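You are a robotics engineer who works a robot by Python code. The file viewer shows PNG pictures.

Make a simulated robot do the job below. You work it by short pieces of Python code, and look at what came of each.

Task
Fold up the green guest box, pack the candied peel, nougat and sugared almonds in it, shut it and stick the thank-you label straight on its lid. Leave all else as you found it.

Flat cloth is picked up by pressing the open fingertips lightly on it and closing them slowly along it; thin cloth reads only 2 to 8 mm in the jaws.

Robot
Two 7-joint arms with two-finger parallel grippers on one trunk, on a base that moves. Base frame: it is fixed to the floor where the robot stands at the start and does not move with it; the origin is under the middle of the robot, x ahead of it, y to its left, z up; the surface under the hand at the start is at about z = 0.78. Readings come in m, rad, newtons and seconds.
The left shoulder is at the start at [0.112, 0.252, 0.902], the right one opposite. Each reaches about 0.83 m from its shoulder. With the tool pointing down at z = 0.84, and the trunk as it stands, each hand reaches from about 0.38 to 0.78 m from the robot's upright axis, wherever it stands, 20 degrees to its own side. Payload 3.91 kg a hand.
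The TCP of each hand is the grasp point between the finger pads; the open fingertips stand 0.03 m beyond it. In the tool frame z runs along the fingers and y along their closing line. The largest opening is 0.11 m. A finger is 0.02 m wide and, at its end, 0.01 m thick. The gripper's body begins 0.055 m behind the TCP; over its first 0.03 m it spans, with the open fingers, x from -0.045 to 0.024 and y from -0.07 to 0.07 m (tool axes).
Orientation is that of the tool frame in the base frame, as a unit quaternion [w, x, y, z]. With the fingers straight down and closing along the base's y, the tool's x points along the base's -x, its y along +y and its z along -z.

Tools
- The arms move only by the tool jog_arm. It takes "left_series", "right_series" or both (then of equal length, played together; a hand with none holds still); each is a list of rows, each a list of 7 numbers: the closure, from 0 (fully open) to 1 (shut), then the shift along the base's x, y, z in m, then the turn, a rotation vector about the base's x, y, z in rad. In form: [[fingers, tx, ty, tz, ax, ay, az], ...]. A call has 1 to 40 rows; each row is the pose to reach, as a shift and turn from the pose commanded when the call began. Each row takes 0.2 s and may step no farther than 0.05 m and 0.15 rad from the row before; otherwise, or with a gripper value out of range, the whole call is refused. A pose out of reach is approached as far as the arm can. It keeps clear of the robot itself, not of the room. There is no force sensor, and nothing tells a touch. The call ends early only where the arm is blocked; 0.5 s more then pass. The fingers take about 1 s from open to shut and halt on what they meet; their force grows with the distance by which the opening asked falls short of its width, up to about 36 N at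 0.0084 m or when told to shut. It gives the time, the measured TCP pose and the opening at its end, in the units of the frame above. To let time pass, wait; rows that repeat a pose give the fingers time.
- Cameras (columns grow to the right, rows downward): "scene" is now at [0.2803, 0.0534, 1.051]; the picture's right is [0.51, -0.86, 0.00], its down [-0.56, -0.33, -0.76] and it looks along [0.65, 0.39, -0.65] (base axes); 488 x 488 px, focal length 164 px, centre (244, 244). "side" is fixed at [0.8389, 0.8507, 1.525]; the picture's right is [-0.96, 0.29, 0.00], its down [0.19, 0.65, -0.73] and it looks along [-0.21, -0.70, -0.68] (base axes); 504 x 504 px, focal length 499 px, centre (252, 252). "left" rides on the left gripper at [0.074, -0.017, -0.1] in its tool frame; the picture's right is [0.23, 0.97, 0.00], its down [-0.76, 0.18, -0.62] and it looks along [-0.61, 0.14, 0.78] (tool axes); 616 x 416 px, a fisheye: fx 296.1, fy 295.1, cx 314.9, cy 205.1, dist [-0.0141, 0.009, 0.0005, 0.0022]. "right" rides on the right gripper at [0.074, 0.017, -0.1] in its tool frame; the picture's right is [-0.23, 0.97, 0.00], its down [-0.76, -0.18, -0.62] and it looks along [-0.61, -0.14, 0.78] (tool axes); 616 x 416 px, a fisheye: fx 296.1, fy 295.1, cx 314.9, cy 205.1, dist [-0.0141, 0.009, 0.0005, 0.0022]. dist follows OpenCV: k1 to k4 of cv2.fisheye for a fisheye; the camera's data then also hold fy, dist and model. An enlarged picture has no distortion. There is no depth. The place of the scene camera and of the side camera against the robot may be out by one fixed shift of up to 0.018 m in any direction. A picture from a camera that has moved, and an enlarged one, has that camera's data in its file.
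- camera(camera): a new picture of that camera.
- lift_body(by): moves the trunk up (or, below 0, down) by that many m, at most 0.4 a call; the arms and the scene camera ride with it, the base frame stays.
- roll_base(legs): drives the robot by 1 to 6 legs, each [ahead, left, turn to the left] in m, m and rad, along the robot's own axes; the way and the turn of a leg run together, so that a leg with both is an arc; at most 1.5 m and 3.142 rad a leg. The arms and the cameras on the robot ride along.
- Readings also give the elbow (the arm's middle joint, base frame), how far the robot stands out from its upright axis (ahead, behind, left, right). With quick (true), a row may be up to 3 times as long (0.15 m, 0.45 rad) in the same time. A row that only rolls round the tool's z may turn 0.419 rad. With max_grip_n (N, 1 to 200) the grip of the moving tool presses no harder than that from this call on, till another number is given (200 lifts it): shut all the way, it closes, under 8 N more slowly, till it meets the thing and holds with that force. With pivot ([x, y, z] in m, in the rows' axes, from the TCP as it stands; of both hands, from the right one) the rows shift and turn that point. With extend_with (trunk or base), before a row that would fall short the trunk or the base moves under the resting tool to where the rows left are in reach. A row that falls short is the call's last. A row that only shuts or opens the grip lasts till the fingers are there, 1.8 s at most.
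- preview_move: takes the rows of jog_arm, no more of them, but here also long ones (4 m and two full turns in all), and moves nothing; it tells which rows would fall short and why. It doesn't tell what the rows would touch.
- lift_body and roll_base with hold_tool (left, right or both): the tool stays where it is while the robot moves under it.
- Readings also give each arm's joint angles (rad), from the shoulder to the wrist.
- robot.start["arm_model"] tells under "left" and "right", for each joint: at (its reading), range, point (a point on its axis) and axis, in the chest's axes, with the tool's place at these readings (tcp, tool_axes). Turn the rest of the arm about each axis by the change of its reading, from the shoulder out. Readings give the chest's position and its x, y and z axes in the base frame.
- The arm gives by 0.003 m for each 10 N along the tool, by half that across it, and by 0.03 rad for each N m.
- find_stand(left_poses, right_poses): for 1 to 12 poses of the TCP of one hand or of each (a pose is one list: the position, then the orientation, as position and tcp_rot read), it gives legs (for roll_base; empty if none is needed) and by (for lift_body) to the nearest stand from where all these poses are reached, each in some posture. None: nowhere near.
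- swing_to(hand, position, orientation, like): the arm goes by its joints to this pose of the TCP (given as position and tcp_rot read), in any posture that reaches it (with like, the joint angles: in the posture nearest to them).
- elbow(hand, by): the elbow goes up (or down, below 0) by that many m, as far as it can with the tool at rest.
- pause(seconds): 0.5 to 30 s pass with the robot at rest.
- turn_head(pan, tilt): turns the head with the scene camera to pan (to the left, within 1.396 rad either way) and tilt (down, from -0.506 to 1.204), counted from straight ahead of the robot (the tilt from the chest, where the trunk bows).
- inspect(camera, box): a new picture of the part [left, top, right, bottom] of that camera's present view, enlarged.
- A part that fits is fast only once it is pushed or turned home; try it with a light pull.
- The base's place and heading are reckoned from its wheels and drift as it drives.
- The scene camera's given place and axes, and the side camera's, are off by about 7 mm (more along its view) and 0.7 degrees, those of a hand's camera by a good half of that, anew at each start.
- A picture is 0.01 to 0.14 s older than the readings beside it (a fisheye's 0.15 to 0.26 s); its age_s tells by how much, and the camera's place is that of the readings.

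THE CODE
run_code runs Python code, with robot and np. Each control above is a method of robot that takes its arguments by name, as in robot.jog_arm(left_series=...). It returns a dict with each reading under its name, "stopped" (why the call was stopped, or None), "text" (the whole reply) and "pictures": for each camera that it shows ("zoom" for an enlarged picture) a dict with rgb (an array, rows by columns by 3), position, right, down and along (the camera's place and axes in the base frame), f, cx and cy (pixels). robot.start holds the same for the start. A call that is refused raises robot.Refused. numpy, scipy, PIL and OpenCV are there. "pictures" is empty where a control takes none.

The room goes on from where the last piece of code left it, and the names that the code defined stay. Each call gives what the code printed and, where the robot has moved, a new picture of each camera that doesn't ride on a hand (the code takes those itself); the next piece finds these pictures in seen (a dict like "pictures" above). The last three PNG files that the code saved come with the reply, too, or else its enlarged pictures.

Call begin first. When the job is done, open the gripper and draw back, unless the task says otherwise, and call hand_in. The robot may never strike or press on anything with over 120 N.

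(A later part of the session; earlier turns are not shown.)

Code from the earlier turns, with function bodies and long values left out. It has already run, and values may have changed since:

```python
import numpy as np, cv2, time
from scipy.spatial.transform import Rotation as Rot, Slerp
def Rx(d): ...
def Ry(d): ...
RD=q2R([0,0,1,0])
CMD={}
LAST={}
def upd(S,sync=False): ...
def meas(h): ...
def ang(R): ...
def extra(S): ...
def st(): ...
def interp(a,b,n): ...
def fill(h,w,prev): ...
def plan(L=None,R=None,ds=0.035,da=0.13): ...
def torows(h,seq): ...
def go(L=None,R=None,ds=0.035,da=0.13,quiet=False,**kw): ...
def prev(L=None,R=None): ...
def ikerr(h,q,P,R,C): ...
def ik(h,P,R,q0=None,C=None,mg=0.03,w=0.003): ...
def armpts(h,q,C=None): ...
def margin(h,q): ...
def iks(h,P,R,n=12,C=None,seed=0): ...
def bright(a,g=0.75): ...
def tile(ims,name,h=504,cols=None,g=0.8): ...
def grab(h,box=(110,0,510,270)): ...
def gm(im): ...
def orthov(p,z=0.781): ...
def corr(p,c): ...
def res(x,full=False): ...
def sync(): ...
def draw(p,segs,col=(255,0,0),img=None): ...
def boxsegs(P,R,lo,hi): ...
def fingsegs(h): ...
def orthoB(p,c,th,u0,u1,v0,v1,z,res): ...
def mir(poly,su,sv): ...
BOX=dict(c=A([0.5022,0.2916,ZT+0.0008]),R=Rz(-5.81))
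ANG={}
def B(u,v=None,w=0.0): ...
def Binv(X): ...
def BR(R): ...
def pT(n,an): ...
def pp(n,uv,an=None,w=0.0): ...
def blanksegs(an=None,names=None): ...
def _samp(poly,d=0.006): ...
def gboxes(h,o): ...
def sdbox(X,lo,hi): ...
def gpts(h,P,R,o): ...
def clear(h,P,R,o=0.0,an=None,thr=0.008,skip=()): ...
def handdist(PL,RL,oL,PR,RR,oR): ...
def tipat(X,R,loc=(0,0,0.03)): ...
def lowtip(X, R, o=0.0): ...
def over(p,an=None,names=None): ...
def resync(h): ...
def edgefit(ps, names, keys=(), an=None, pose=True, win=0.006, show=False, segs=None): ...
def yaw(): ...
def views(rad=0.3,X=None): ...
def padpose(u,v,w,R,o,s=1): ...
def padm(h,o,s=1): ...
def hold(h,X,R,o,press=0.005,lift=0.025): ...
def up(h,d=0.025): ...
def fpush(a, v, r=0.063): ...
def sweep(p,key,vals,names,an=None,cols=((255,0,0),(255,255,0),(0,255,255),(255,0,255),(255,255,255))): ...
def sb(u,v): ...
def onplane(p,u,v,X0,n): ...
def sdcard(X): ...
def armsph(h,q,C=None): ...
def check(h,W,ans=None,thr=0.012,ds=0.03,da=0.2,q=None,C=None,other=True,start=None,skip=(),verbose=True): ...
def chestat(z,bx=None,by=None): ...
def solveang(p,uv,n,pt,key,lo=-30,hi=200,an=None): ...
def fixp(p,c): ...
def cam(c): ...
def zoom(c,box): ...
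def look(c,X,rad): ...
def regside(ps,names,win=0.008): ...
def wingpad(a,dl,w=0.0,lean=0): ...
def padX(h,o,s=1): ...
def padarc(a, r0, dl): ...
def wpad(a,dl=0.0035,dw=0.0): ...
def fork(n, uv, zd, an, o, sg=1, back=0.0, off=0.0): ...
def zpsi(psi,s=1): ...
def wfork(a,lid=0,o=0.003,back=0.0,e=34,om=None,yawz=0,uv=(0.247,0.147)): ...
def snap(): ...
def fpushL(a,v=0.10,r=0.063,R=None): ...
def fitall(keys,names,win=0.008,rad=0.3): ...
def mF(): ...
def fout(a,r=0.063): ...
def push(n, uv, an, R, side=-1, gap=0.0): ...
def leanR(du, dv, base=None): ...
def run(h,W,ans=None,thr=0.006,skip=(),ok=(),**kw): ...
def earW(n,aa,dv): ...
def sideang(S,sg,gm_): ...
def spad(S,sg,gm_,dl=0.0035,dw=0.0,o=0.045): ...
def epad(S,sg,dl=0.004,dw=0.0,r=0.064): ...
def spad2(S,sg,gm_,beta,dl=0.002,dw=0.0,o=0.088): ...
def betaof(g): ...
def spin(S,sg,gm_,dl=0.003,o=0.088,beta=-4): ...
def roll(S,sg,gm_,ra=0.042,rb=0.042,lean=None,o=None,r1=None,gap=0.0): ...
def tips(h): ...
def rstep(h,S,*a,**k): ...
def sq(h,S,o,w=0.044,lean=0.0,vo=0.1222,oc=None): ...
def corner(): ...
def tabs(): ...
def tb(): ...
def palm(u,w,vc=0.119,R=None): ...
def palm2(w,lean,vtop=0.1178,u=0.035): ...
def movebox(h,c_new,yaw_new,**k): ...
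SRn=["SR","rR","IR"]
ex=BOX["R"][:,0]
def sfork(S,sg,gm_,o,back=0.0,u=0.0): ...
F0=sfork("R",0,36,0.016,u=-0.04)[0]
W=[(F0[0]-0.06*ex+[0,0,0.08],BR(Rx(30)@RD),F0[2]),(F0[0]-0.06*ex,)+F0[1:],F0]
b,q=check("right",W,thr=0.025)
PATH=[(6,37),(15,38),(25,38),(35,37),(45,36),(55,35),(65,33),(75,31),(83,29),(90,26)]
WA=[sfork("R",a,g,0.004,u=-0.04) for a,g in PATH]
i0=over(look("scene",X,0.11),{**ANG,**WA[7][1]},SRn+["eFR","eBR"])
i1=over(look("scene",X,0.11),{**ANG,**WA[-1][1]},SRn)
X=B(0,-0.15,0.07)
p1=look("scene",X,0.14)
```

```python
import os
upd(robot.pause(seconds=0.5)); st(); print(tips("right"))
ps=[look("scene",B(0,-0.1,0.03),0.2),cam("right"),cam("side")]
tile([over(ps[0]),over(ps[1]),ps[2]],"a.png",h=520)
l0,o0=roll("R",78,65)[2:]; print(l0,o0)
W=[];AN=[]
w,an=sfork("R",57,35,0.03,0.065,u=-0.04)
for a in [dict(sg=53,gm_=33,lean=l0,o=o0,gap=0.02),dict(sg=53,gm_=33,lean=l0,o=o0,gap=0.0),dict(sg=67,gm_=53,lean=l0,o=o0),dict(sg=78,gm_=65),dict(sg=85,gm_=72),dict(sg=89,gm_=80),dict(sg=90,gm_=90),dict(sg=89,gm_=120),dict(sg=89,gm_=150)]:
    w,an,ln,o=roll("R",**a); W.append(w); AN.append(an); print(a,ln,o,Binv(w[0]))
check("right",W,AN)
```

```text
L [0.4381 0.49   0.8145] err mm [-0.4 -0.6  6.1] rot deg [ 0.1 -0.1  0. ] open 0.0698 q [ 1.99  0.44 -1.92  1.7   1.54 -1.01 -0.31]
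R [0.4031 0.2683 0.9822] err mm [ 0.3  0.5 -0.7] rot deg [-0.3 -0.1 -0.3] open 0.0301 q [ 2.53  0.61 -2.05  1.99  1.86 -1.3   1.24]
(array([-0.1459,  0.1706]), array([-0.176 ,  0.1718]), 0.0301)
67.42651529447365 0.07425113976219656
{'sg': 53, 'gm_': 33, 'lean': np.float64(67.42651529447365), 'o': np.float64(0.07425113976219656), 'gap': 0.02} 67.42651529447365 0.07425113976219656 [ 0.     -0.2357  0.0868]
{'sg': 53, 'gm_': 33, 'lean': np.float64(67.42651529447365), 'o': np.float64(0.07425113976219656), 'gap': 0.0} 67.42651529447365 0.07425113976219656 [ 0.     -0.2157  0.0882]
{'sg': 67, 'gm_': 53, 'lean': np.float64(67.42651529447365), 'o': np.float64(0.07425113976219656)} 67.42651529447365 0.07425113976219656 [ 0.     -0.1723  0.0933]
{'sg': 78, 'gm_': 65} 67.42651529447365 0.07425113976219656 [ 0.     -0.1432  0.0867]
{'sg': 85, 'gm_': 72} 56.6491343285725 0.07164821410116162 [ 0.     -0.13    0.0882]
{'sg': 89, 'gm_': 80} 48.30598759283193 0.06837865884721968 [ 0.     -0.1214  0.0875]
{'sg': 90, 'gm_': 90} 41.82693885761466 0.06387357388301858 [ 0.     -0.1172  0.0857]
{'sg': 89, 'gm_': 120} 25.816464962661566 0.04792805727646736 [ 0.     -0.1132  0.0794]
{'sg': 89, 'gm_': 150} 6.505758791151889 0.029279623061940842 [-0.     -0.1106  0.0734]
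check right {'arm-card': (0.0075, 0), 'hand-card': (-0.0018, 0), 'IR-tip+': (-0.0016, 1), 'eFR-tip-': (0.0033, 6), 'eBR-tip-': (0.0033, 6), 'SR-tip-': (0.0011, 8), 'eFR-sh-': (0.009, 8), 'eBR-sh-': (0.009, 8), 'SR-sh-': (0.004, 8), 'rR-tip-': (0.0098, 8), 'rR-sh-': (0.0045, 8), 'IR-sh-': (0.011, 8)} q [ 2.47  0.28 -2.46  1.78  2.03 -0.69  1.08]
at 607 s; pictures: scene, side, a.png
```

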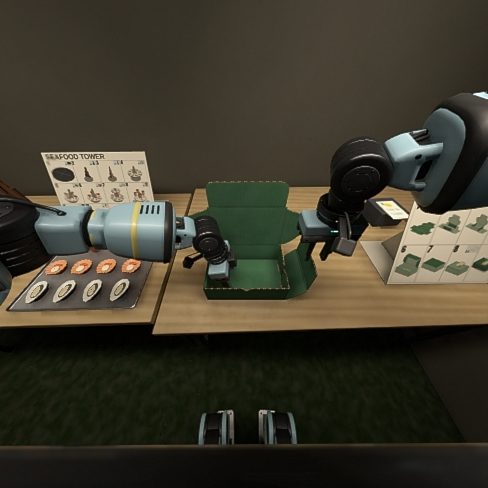

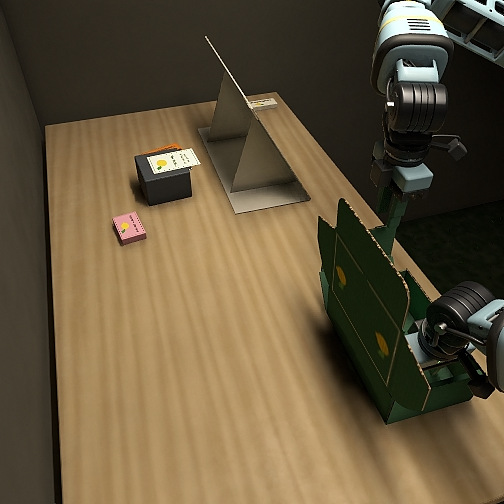

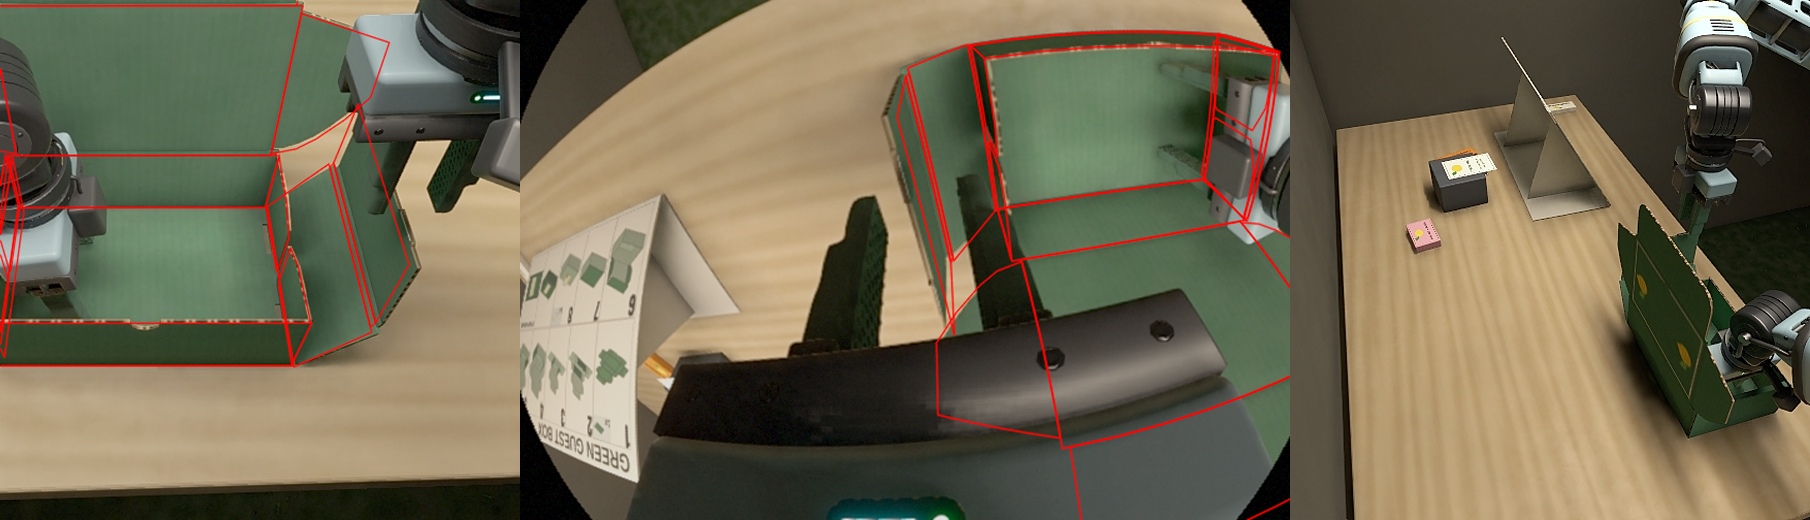

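```python
ANG.update(sideang("R",53,33))
def mk(lst):
    W=[];AN=[]
    for a in lst:
        w,an,ln,o=roll("R",**a); W.append(w); AN.append(an)
    return W,AN
W,AN=mk([dict(sg=53,gm_=33,lean=52,o=o0,gap=0.012),dict(sg=53,gm_=33,lean=54,o=o0,gap=0.0),dict(sg=67,gm_=50,lean=64,o=o0),dict(sg=78,gm_=65)])
P=CMD["right"][0]
W0=[(B(-0.03,-0.23,0.19),BR(Rx(15)@RD),W[0][2]),(B(-0.005,-0.235,0.13),BR(Rx(35)@RD))]
for w in W: print(Binv(w[0]))
check("right",W0+W,[{},{}]+AN,thr=0.02)
check("right",W0+W[:1],thr=0.015)
```

```text
[ 0.     -0.2322  0.0994]
[ 0.     -0.2198  0.0986]
[ 0.     -0.1757  0.0969]
[ 0.     -0.1432  0.0867]
check right {'ik': (0.0197, 2), 'IR-tip+': (-0.0028, 3), 'IR-sh+': (0.0116, 3), 'eFR-tip-': (0.0117, 5), 'eBR-tip-': (0.0117, 5), 'SR-tip-': (0.0014, 5)} q [ 1.68  0.94 -1.68  1.68  2.68 -0.72 -0.11]
check right {'IR-tip+': (0.0015, 1)} q [ 1.91  1.08 -1.82  1.71  2.45 -0.85  0.1 ]
at 607 s; pictures: none, as the robot has not moved
```

```python
go(R=[(None,None,W[0][2])],quiet=True)
W0=[(B(-0.03,-0.24,0.205),BR(Rx(15)@RD),W[0][2]),(B(-0.005,-0.25,0.14),BR(Rx(35)@RD))]
run("right",W0+W[:1],thr=0.012)
p1=look("scene",B(0,-0.13,0.05),0.2)
go(R=W[1:],ds=0.015,da=0.08); ANG.update(AN[-1]); upd(robot.pause(seconds=0.5)); print(tips("right"))
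tile([p1,over(look("scene",B(0,-0.1,0.03),0.2)),over(cam("right"))],"a.png",h=520)
```

```text
check right {'IR-tip+': (0.0062, 2)} q [ 1.93  1.08 -1.84  1.71  2.45 -0.85  0.1 ]
L [0.4381 0.4899 0.8145] err mm [-0.4 -0.7  6.1] rot deg [ 0.2 -0.2  0. ] open 0.0698 q [ 1.97  0.43 -1.93  1.68  1.54 -1.   -0.31]
R [0.4433 0.1956 0.8809] err mm [-0.2 -0.6  0.5] rot deg [-0.2  0.1 -0.1] open 0.0742 q [ 1.87  1.08 -1.8   1.69  2.44 -0.85  0.1 ]
L [0.438  0.4899 0.8145] err mm [-0.5 -0.7  6.1] rot deg [ 0.1 -0.3  0. ] open 0.0698 q [ 1.97  0.43 -1.93  1.68  1.54 -1.   -0.32]
R [0.4435 0.2841 0.8691] err mm [ 0.8 -1.2  1.4] rot deg [-0.1  0.2 -0.1] open 0.0745 q [ 1.52  0.93 -1.48  1.66  2.52 -0.77 -0.  ]
(array([-0.1025,  0.1107]), array([-0.1312,  0.042 ]), 0.0745)
at 612 s; pictures: scene, side, a.png
```

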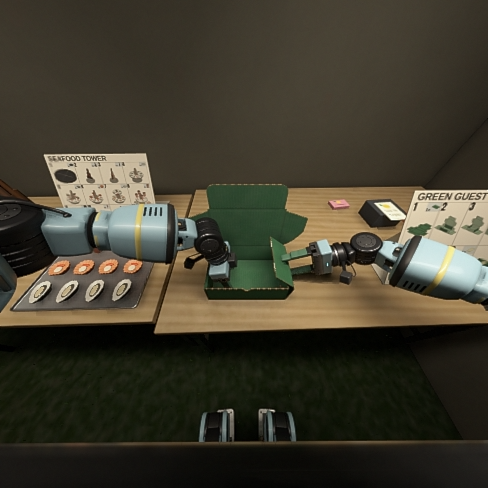

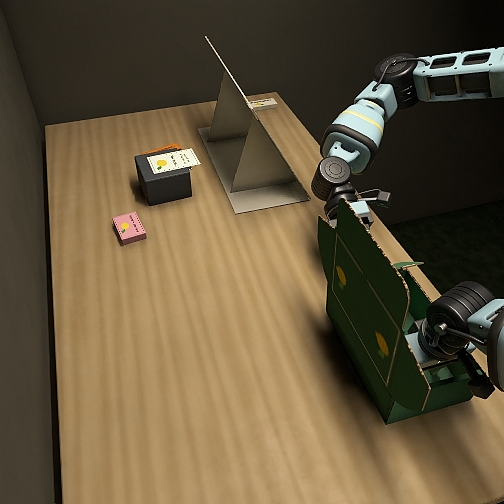

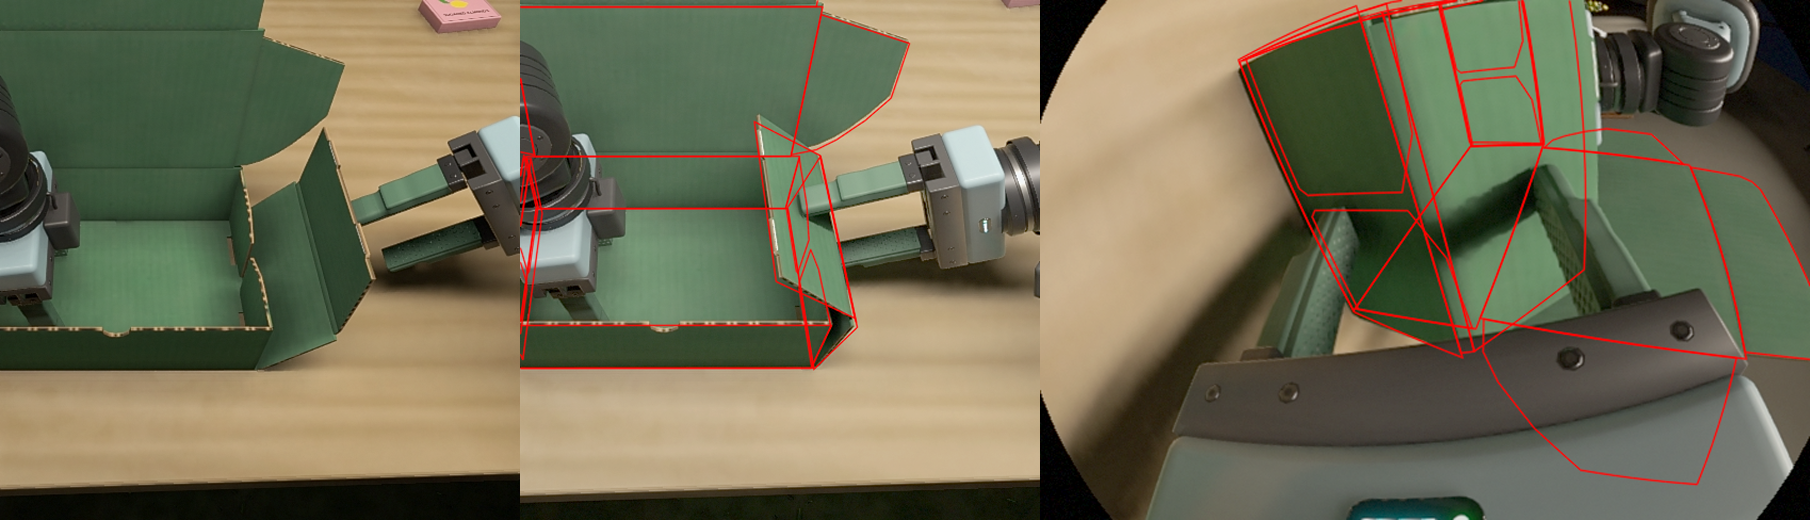

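```python
for an_ in [sideang("R",90,90),sideang("R",90,120),sideang("R",90,150)]:
    print(clear("left",*meas("left"),0.07,{**ANG,**an_},0.02))
for a in [(85,72),(89,80),(90,90)]:
    an=rstep("right","R",*a)
ANG.update(an)
tile([over(look("scene",B(0,-0.1,0.03),0.16)),over(cam("right")),cam("left")],"a.png",h=520)
```

```text
[('base', 'tip+', 2.4), ('base', 'tip-', 2.1), ('F', 'body', 17.0), ('rL', 'body', 17.5), ('IL', 'body', 17.5), ('table', 'tip+', 3.3), ('table', 'tip-', 2.9)]
[('base', 'tip+', 2.4), ('base', 'tip-', 2.1), ('F', 'body', 17.0), ('rL', 'body', 17.5), ('IL', 'body', 17.5), ('table', 'tip+', 3.3), ('table', 'tip-', 2.9)]
[('base', 'tip+', 2.4), ('base', 'tip-', 2.1), ('F', 'body', 17.0), ('rL', 'body', 17.5), ('IL', 'body', 17.5), ('table', 'tip+', 3.3), ('table', 'tip-', 2.9)]
(85, 72) lean 56.6 o 0.0716 (array([-0.0845,  0.103 ]), array([-0.1239,  0.0433]), 0.0715) err [1.5 0.8 1.5]
(89, 80) lean 48.3 o 0.0684 (array([-0.0764,  0.0957]), array([-0.1222,  0.0441]), 0.069) err [ 1.  -0.3  2.3]
(90, 90) lean 41.8 o 0.0639 (array([-0.0731,  0.0859]), array([-0.121 ,  0.0432]), 0.0642) err [1.  0.2 1.3]
at 618 s; pictures: scene, side
```

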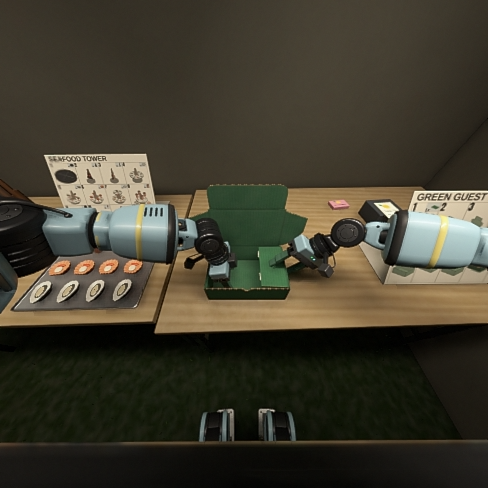

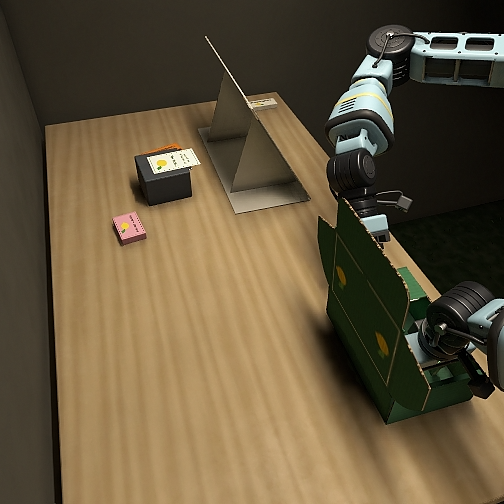

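```python
tile([over(look("scene",B(0,-0.1,0.03),0.16)),over(cam("right")),cam("left")],"b1.png",h=520)
print(os.path.getmtime("a.png"))
```

```text
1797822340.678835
at 618 s; pictures: none, as the robot has not moved
```

View b1.png

```text
The path b1.png is not an absolute path, it should start with `/`. Maybe you meant /b1.png?
```

```python
print(os.getcwd(), [(f,os.path.getsize(f)) for f in os.listdir('.') if f.endswith('png')], len(os.listdir('.')))
```

```text
/workdir/runs/start0 [('r.png', 277019), ('a.png', 1183983), ('c.png', 749414), ('z3.png', 274067), ('z1.png', 278109), ('l.png', 287451), ('z.png', 280949), ('z2.png', 286059), ('b1.png', 1188119), ('b.png', 851246)] 25
at 618 s; pictures: none, as the robot has not moved
```

View /workdir/runs/start0/b1.png

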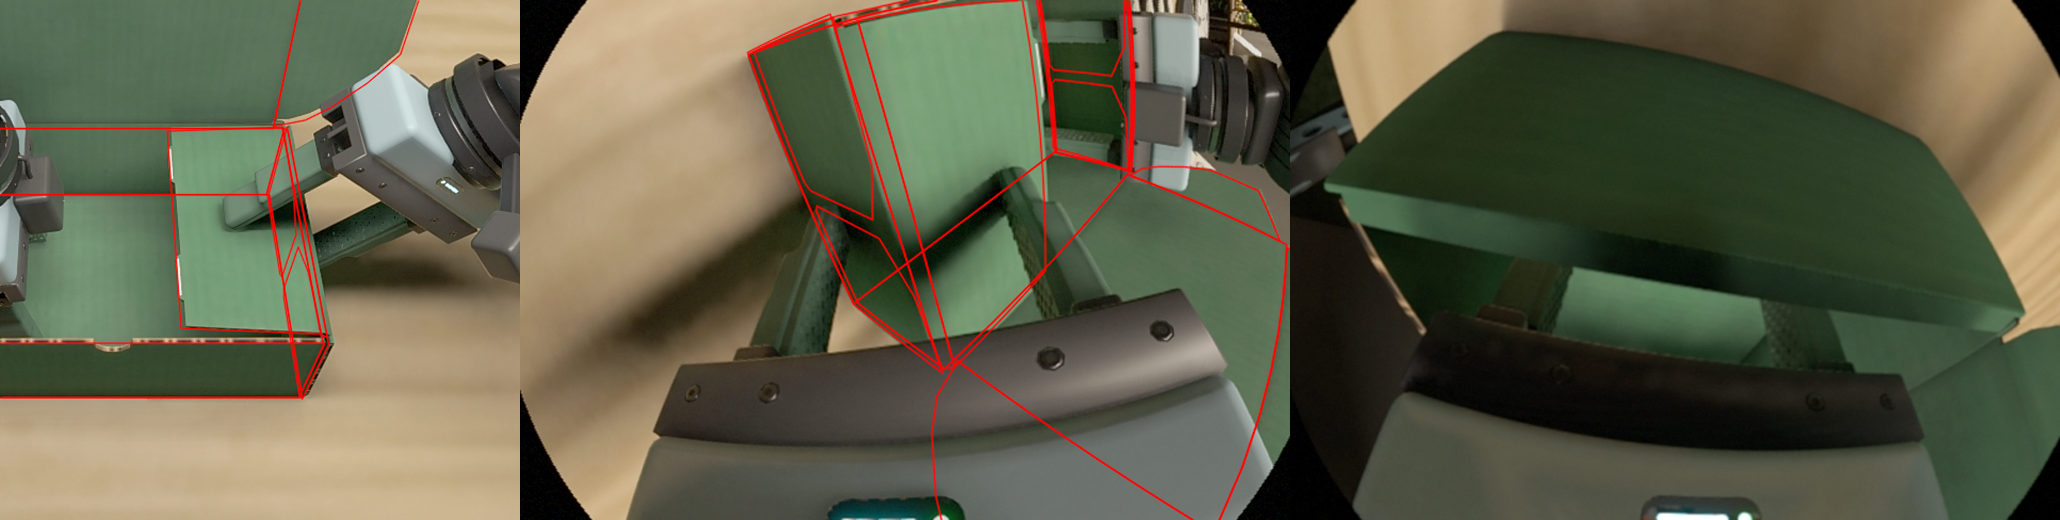

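```python
for g_ in [105,120,135,150]:
    an=rstep("right","R",89,g_)
ANG.update(an)
tile([over(look("scene",B(0,-0.1,0.03),0.14)),over(cam("right"))],"a.png",h=600)
```

```text
(89, 105) lean 34.5 o 0.0563 (array([-0.0743,  0.0736]), array([-0.1208,  0.0417]), 0.0564) err [ 0.7  1.  -0.2]
(89, 120) lean 25.8 o 0.0479 (array([-0.077 ,  0.0656]), array([-0.1234,  0.0432]), 0.0515) err [0.6 0.  2. ]
(89, 135) lean 16.7 o 0.0389 (array([-0.0834,  0.0538]), array([-0.1208,  0.0428]), 0.039) err [-0.3  1.2  0.8]
(89, 150) lean 6.5 o 0.0293 (array([-0.092 ,  0.0459]), array([-0.1214,  0.0427]), 0.0296) err [-0.8  0.6  0.7]
at 626 s; pictures: scene, side, a.png
```

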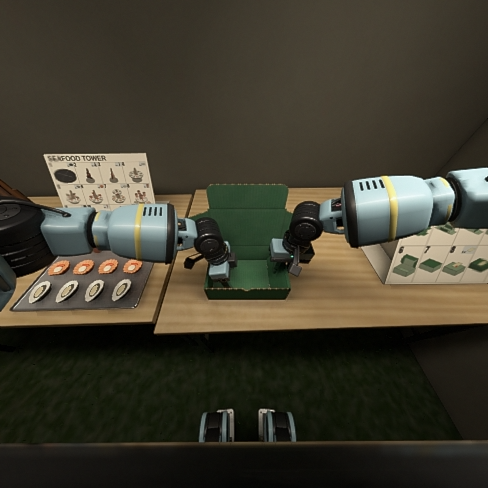

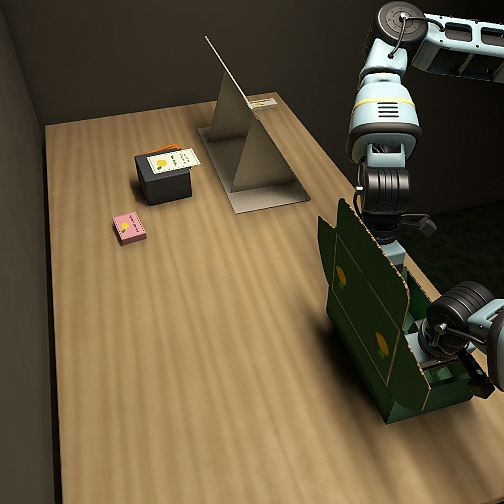

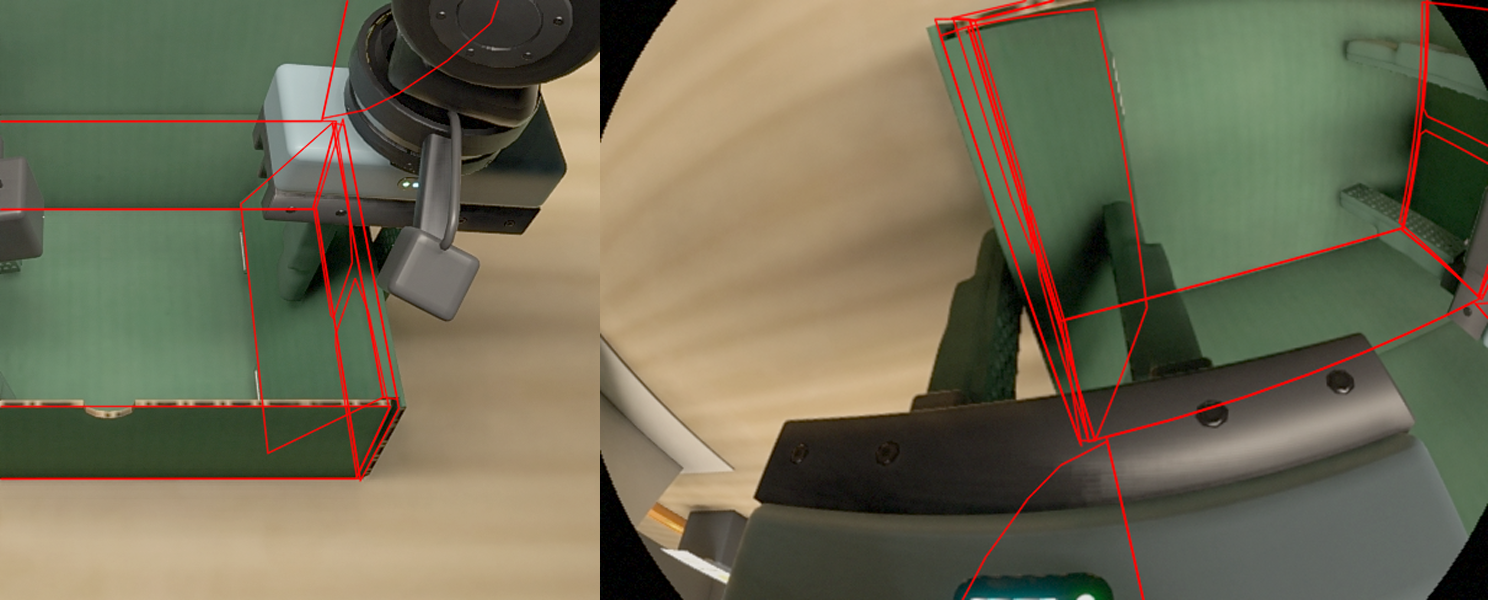

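```python
for g_ in [152,162]:
    an=rstep("right","R",89,g_,ra=0.022,rb=0.06)
sq("right","R",0.018,w=0.022,vo=0.1218)
sq("right","R",0.012,w=0.022,vo=0.1218)
ANG.update(sideang("R",89.5,176))
tile([over(look("scene",B(0,-0.1,0.03),0.12)),cam("right")],"a.png",h=600)
```

```text
(89, 152) lean 10.5 o 0.0369 (array([-0.0831,  0.0301]), array([-0.1225,  0.0229]), 0.0401) err [0.1 0.5 1.2]
(89, 162) lean 3.7 o 0.0269 (array([-0.0934,  0.0234]), array([-0.1206,  0.0217]), 0.0273) err [ 0.5  1.  -0.3]
0.018 (array([-0.0996,  0.0231]), array([-0.1225,  0.0227]), 0.0229) err [1.8 1.3 0.9]
0.012 (array([-0.1032,  0.0252]), array([-0.1223,  0.0247]), 0.0191) err [0.9 2.3 2.9]
at 635 s; pictures: scene, side, a.png
```

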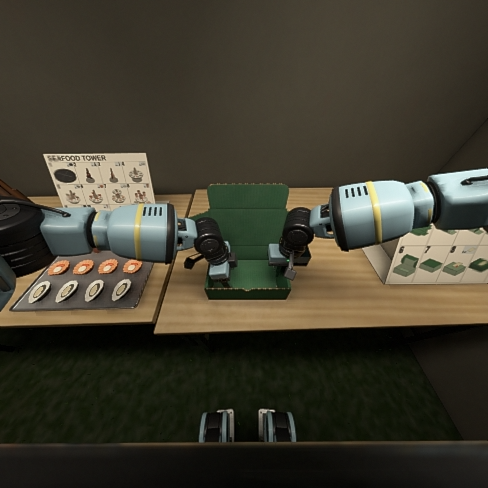

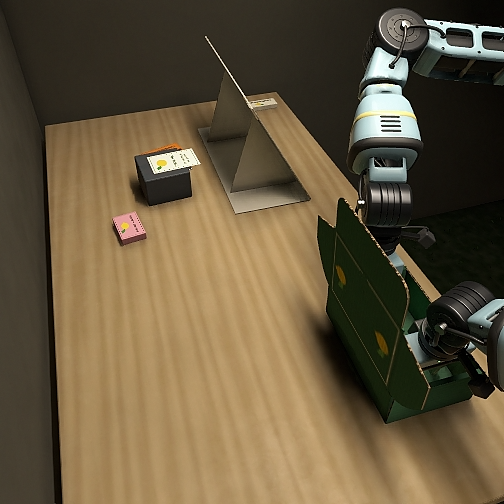

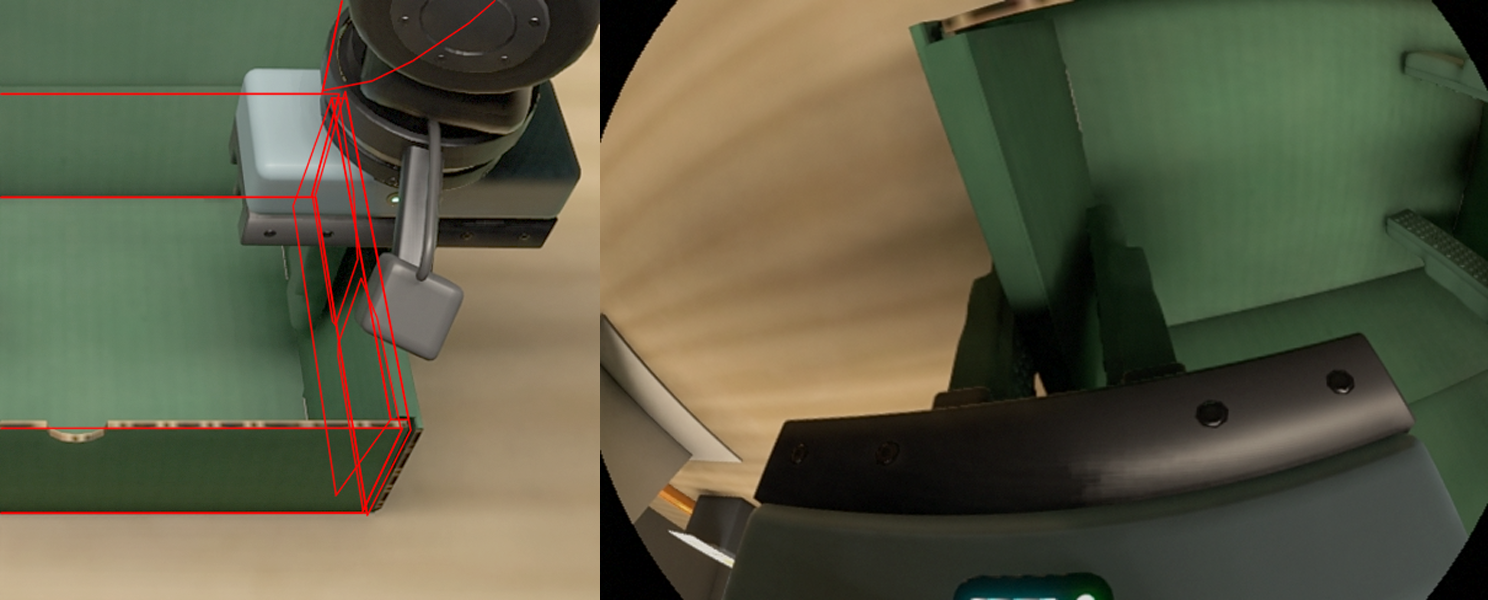

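```python
sq("right","R",0.013,w=0.024,vo=0.1218,oc=0.008)
sq("right","R",0.010,w=0.024,vo=0.1218,oc=0.0)
tile([over(look("scene",B(0,-0.1,0.03),0.12)),cam("right")],"a.png",h=600)
```

```text
0.013 (array([-0.1083,  0.0252]), array([-0.1226,  0.025 ]), 0.0143) err [ 0.4 -0.4  1.1]
0.01 (array([-0.1141,  0.0262]), array([-0.1228,  0.0262]), 0.0087) err [ 0.9 -1.5  2.2]
at 638 s; pictures: scene, side, a.png
```

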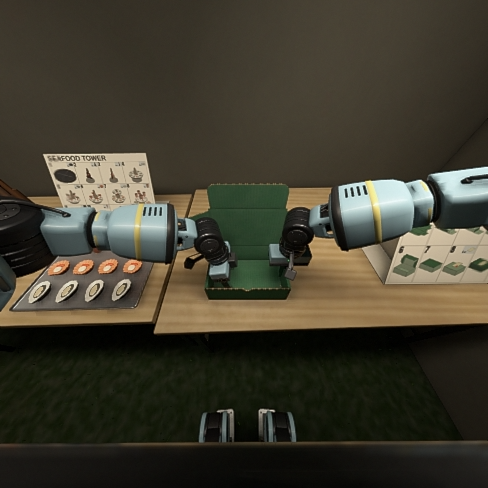

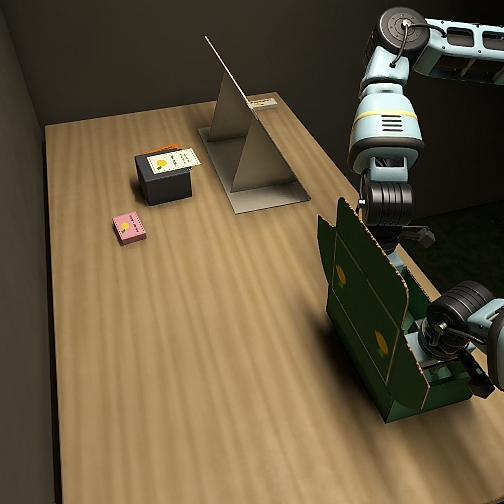

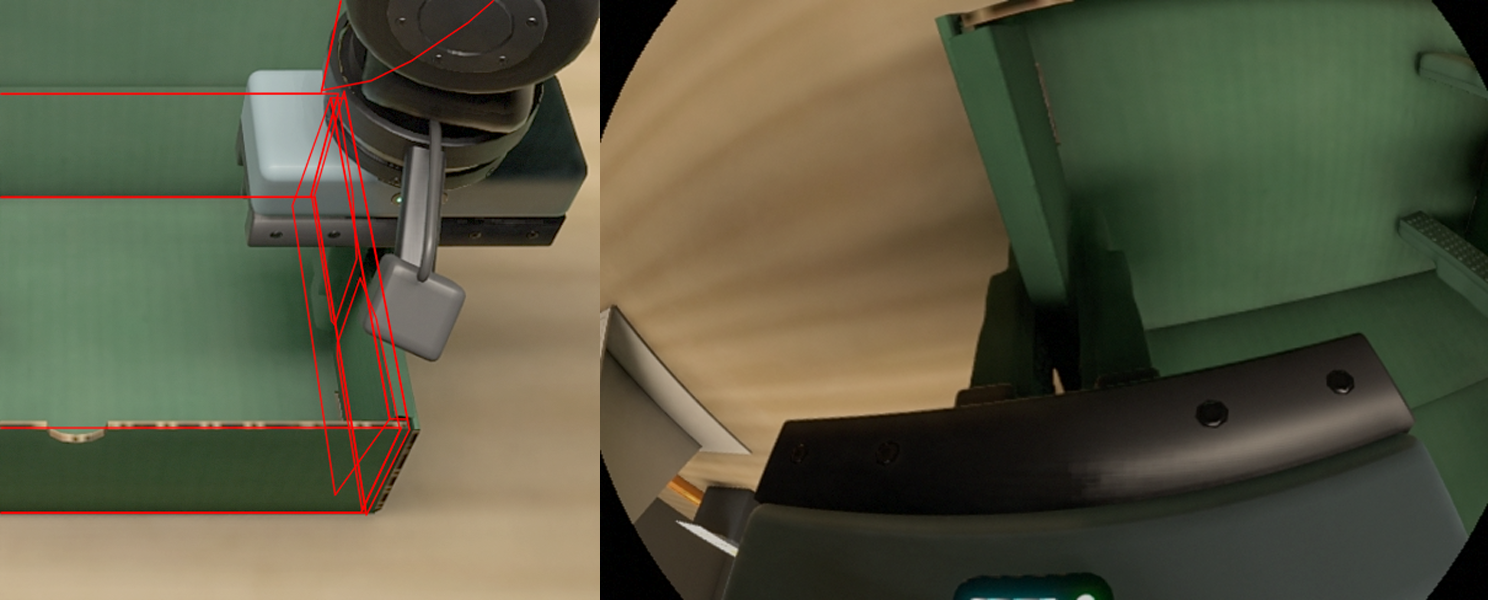

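```python
def palmR(w,lean=0.0,vtop=0.118,u=0.035):
    R=BR(Rx(-lean)@Ry(-22)@RD); return (tipat(B(u,-(vtop+0.072*np.tan(np.radians(lean))),w),R),R)
def G(o): return 1-o/0.11
def rep(h="right"): upd(robot.pause(seconds=0.5)); print(tips(h),"err",np.round((meas(h)[0]-CMD[h][0])*1000,1),"rot",np.round(np.degrees(Rot.from_matrix(meas(h)[1]@CMD[h][1].T).as_rotvec()),1))
check("right",[palmR(0.022,vtop=0.115)+(G(0.016),),palmR(0.0)],thr=0.01)
go(R=[(None,None,G(0.016))],quiet=True); rep()
go(R=[palmR(0.022,vtop=0.1155)],quiet=True,da=0.08,ds=0.01); rep()
go(R=[palmR(0.018,vtop=0.117)],quiet=True); go(R=[(None,None,G(0.0085))],quiet=True); rep()
tile([look("scene",B(0,-0.1,0.03),0.12),cam("right")],"a.png",h=600)
```

```text
check right {'eFR-tip-': (0.0092, 0), 'eFR-sh-': (0.0068, 0), 'eBR-tip-': (0.005, 0), 'eBR-sh-': (0.005, 0), 'SR-tip-': (0.0026, 0), 'SR-sh-': (0.0023, 0), 'rR-sh+': (0.0042, 1), 'rR-sh-': (0.0023, 0), 'IR-tip+': (-0.0019, 1), 'IR-sh+': (-0.0, 1), 'IR-sh-': (0.0088, 0), 'base-tip+': (-0.0017, 1), 'base-tip-': (0.006, 1), 'F-cam': (0.0031, 1), 'eFR-sh+': (0.0085, 1), 'eFR-body': (0.0022, 1), 'eFR-cam': (0.0049, 1), 'eBR-tip+': (0.008, 1), 'eBR-sh+': (0.008, 1), 'SR-body': (-0.0063, 1), 'SR-cam': (0.0022, 1), 'rR-body': (-0.0072, 1), 'rR-motor': (0.0098, 1), 'rR-cam': (0.0035, 1), 'IR-body': (-0.0072, 1), 'IR-motor': (0.0098, 1), 'IR-cam': (0.0035, 1)} q [ 2.16  0.4  -2.23  1.86  1.04 -0.95  1.71]
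(array([-0.1098,  0.0238]), array([-0.1257,  0.0238]), 0.0159) err [ 0.1 -0.8 -0.2] rot [-0.2 -0.3 -0.5]
(array([-0.1072,  0.021 ]), array([-0.1231,  0.0209]), 0.0159) err [ 0.   0.3 -1.1] rot [ 0.3 -0.4 -0.2]
(array([-0.1125,  0.0177]), array([-0.1225,  0.0178]), 0.01) err [-0.7 -0.3 -0.3] rot [-0.3 -0.4 -0.3]
at 643 s; pictures: scene, side, a.png
```

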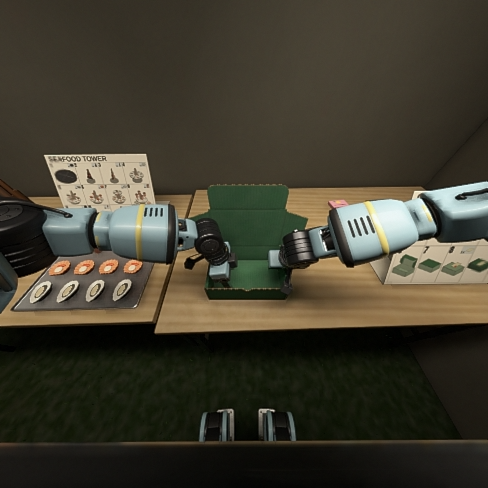

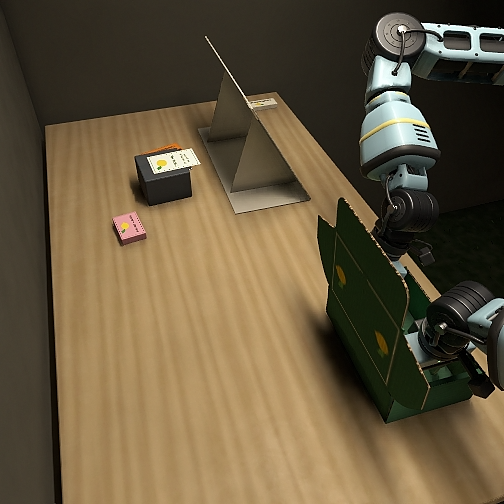

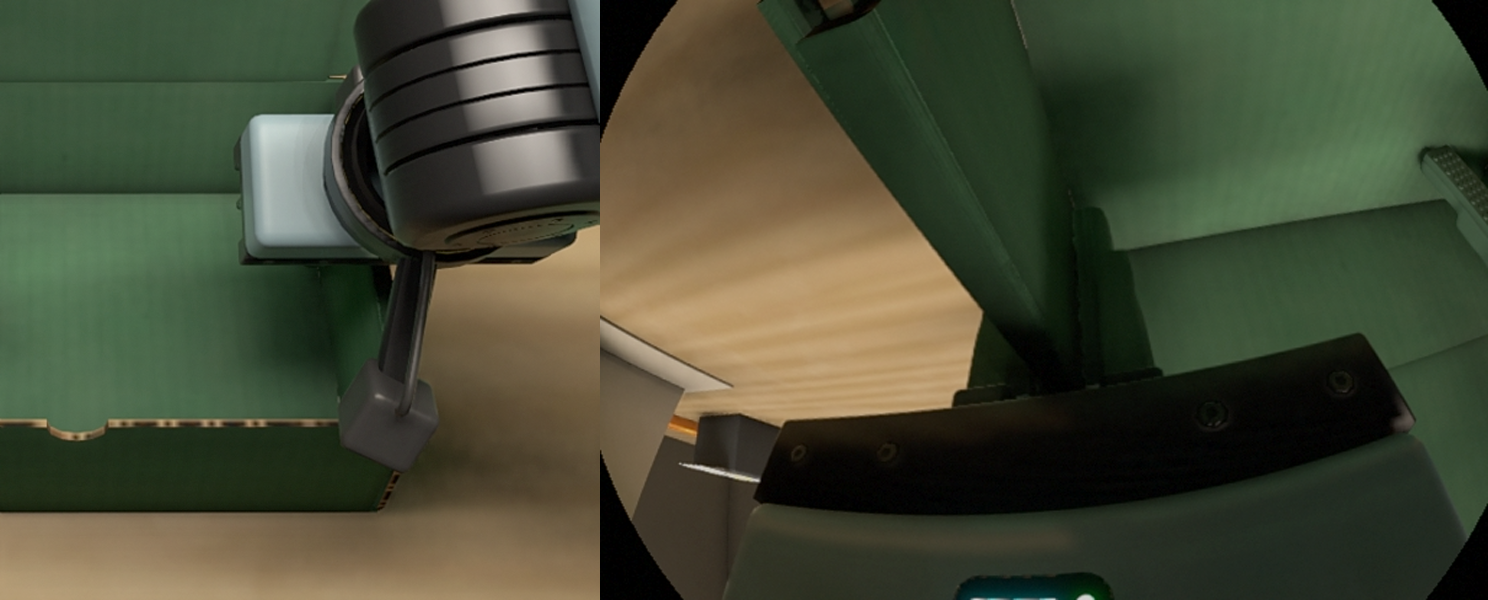

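```python
for w_ in [0.011,0.004,-0.003]:
    go(R=[palmR(w_,vtop=0.118)],quiet=True,ds=0.004); rep()
go(R=[(None,None,G(0.0075))],quiet=True); rep()
go(R=[palmR(-0.004,3.5)],quiet=True,da=0.03); rep()
go(R=[palmR(-0.006,3.5)],quiet=True,da=0.03); rep()
p1=cam("right")
go(R=[(None,None,G(0.022))],quiet=True); rep()
tile([p1,cam("right")],"a.png",h=600)
```

```text
(array([-0.1131,  0.0131]), array([-0.1224,  0.0131]), 0.0093) err [-0.5  0.4  2.1] rot [-0.1 -0.1 -0.4]
(array([-0.1134,  0.0097]), array([-0.1227,  0.0097]), 0.0093) err [1.2 0.1 5.7] rot [-0.1 -0.  -0.4]
(array([-0.1133,  0.0078]), array([-0.1227,  0.0078]), 0.0094) err [ 0.7  0.2 10.9] rot [-0.1  0.4 -0.4]
(array([-0.1135,  0.0077]), array([-0.1228,  0.0077]), 0.0093) err [ 0.7  0.1 10.8] rot [-0.2  0.4 -0.5]
(array([-0.114 ,  0.0076]), array([-0.1232,  0.0078]), 0.0092) err [ 0.7  2.7 11.8] rot [2.3 0.4 0.2]
(array([-0.114 ,  0.0076]), array([-0.1232,  0.0078]), 0.0092) err [ 0.7  2.7 13.8] rot [2.3 0.4 0.2]
(array([-0.1098,  0.0059]), array([-0.132 ,  0.0071]), 0.0222) err [-0.2  1.3 12.7] rot [ 0.5  1.1 -0.2]
at 652 s; pictures: scene, side, a.png
```

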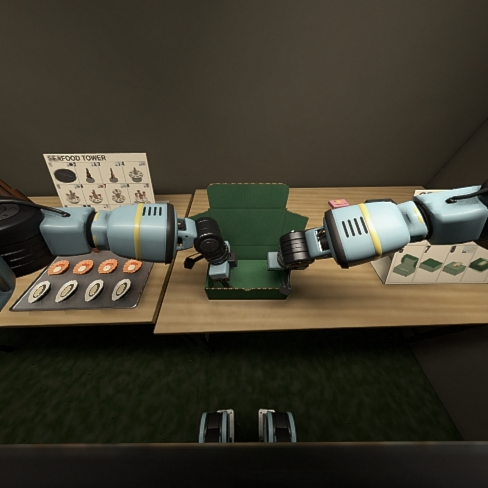

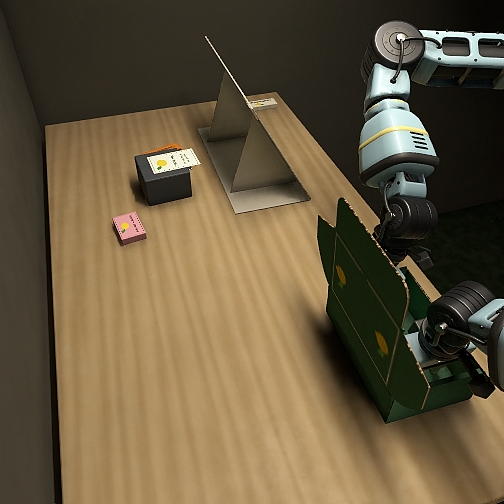

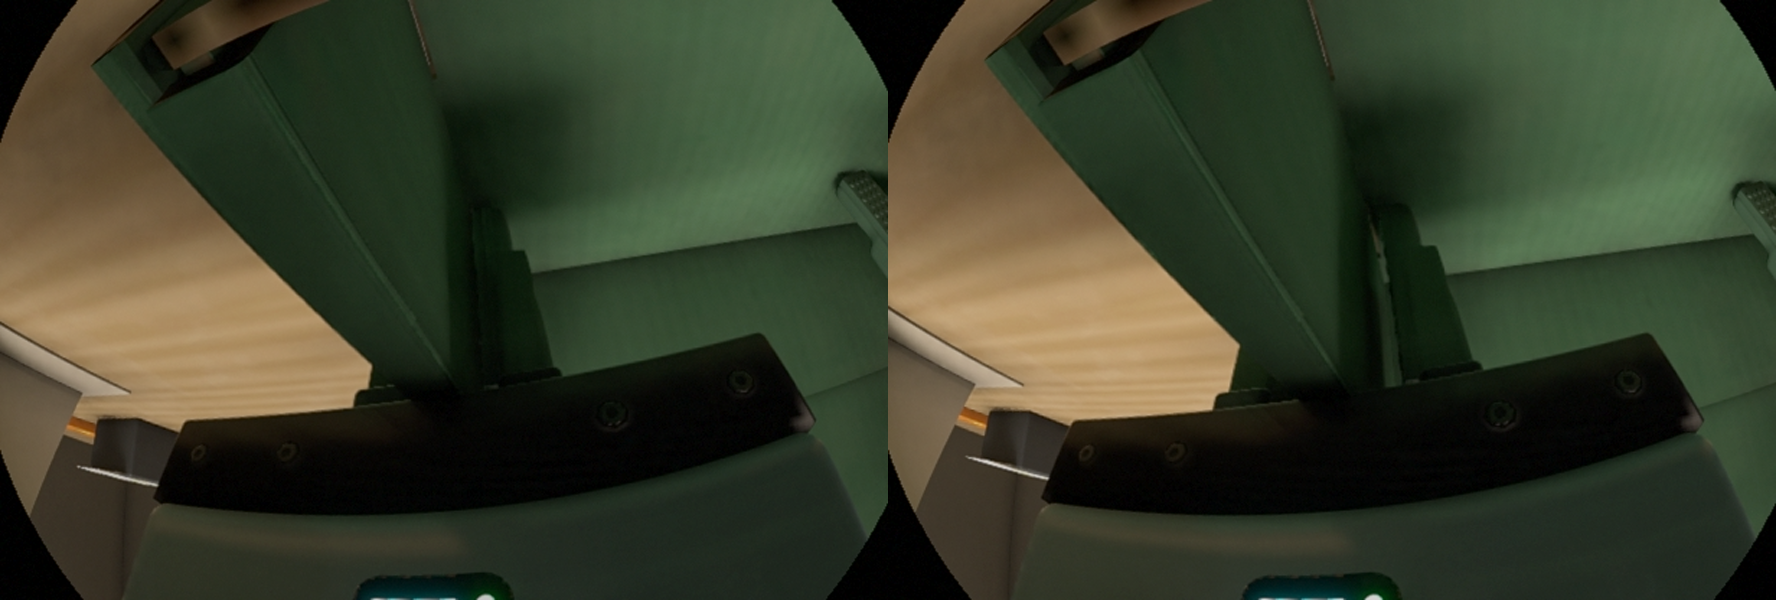

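```python
go(R=[palmR(0.008,3.5)],quiet=True,ds=0.004); rep()
go(R=[palmR(0.025,0,vtop=0.117)],quiet=True,ds=0.006); rep()
p1=cam("right")
go(R=[(None,None,G(0.05))],quiet=True); rep()
p2=cam("right")
tile([p1,p2],"a.png",h=600)
```

```text
(array([-0.1109,  0.0099]), array([-0.133 ,  0.0112]), 0.0222) err [1.1 0.4 2.5] rot [ 0.3 -0.1 -0.2]
(array([-0.1058,  0.0249]), array([-0.128 ,  0.0249]), 0.0222) err [ 0.5  0.2 -0.1] rot [ 0.1 -0.1 -0.3]
(array([-0.0924,  0.0251]), array([-0.1427,  0.0251]), 0.0503) err [ 1.2 -0.5  0.1] rot [ 0.1 -0.1 -0.3]
at 656 s; pictures: scene, side, a.png
```

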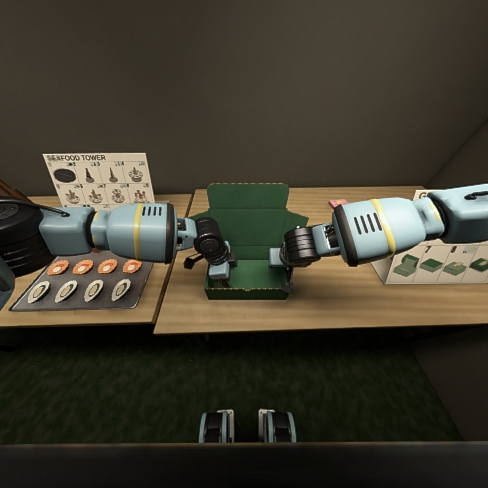

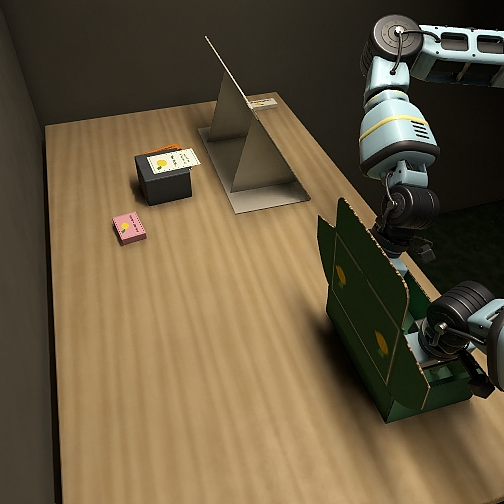

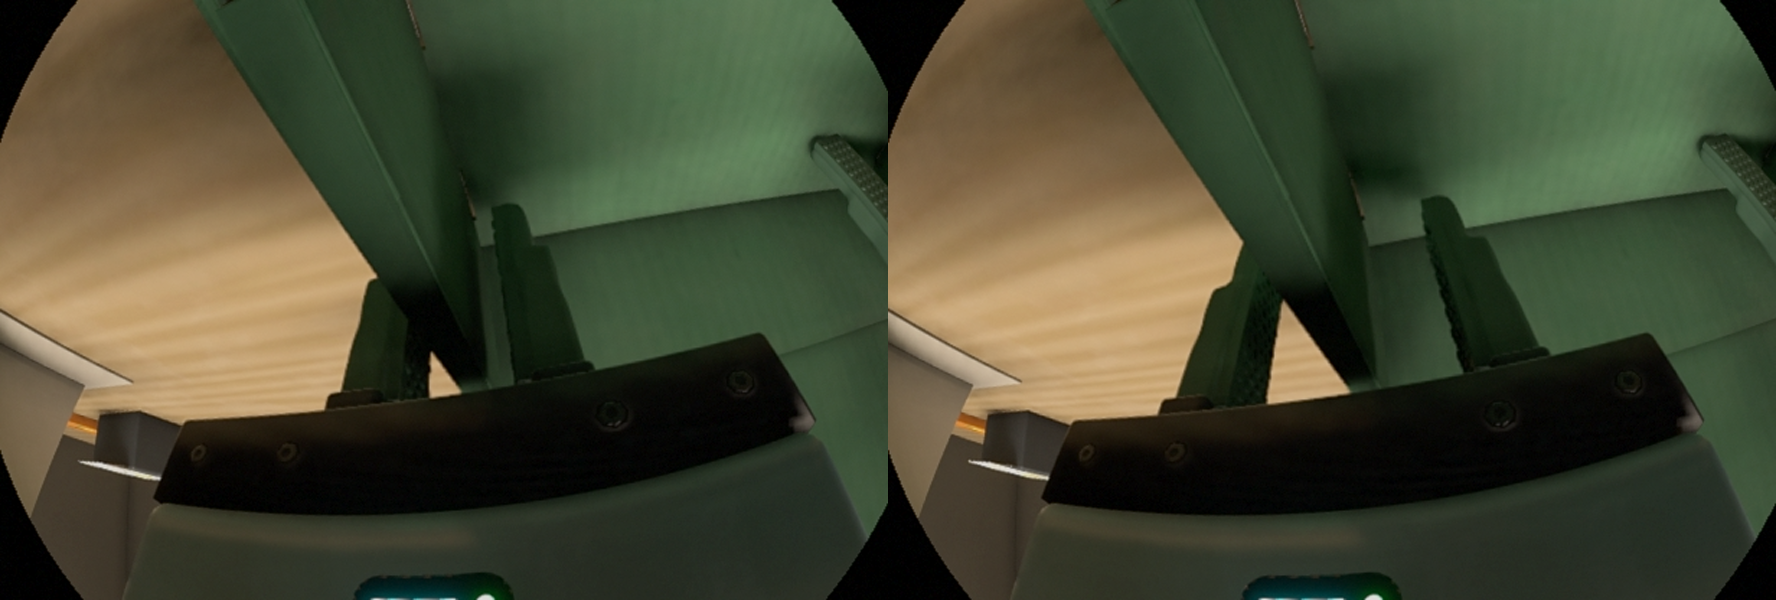

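```python
ANG.update(sideang("R",90,180))
go(R=[(CMD["right"][0]+[-0.03,0,0.075],)],quiet=True,ds=0.02)
run("right",[(B(-0.02,-0.22,0.20),BR(Ry(-10)@RD))],quiet=True)
up("left",0.02)
run("left",[(meas("left")[0]+[-0.005,0,0.10],),(B(-0.02,0.2,0.2),)],quiet=True)
st()
ps=fitall(["lid"],["T","WL","WR"])
tile([over(ps[0]),over(ps[1]),look("scene",B(0,0,0.03),0.16)],"a.png",h=620)
```

```text
check right {} q [ 2.47  0.83 -2.05  2.07  1.6  -1.25  1.19]
check left {} q [ 2.26  0.88 -1.79  1.96  1.8  -1.3  -0.53]
L [0.418  0.6271 0.9797] err mm [-1.5 -1.1 -1.3] rot deg [ 0.1 -0.3  0.1] open 0.0701 q [ 2.25  0.88 -1.78  1.97  1.78 -1.3  -0.52]
R [0.4233 0.2091 0.9811] err mm [-0.1  0.9  0.1] rot deg [ 0.1 -0.2 -0.2] open 0.0503 q [ 2.49  0.83 -2.06  2.08  1.61 -1.24  1.2 ]
fit n 54 med mm 0.23 c [0.4453 0.4272 0.781 ] yaw 0.75 {'lid': np.float64(-3.6)}
at 662 s; pictures: scene, side, a.png
```

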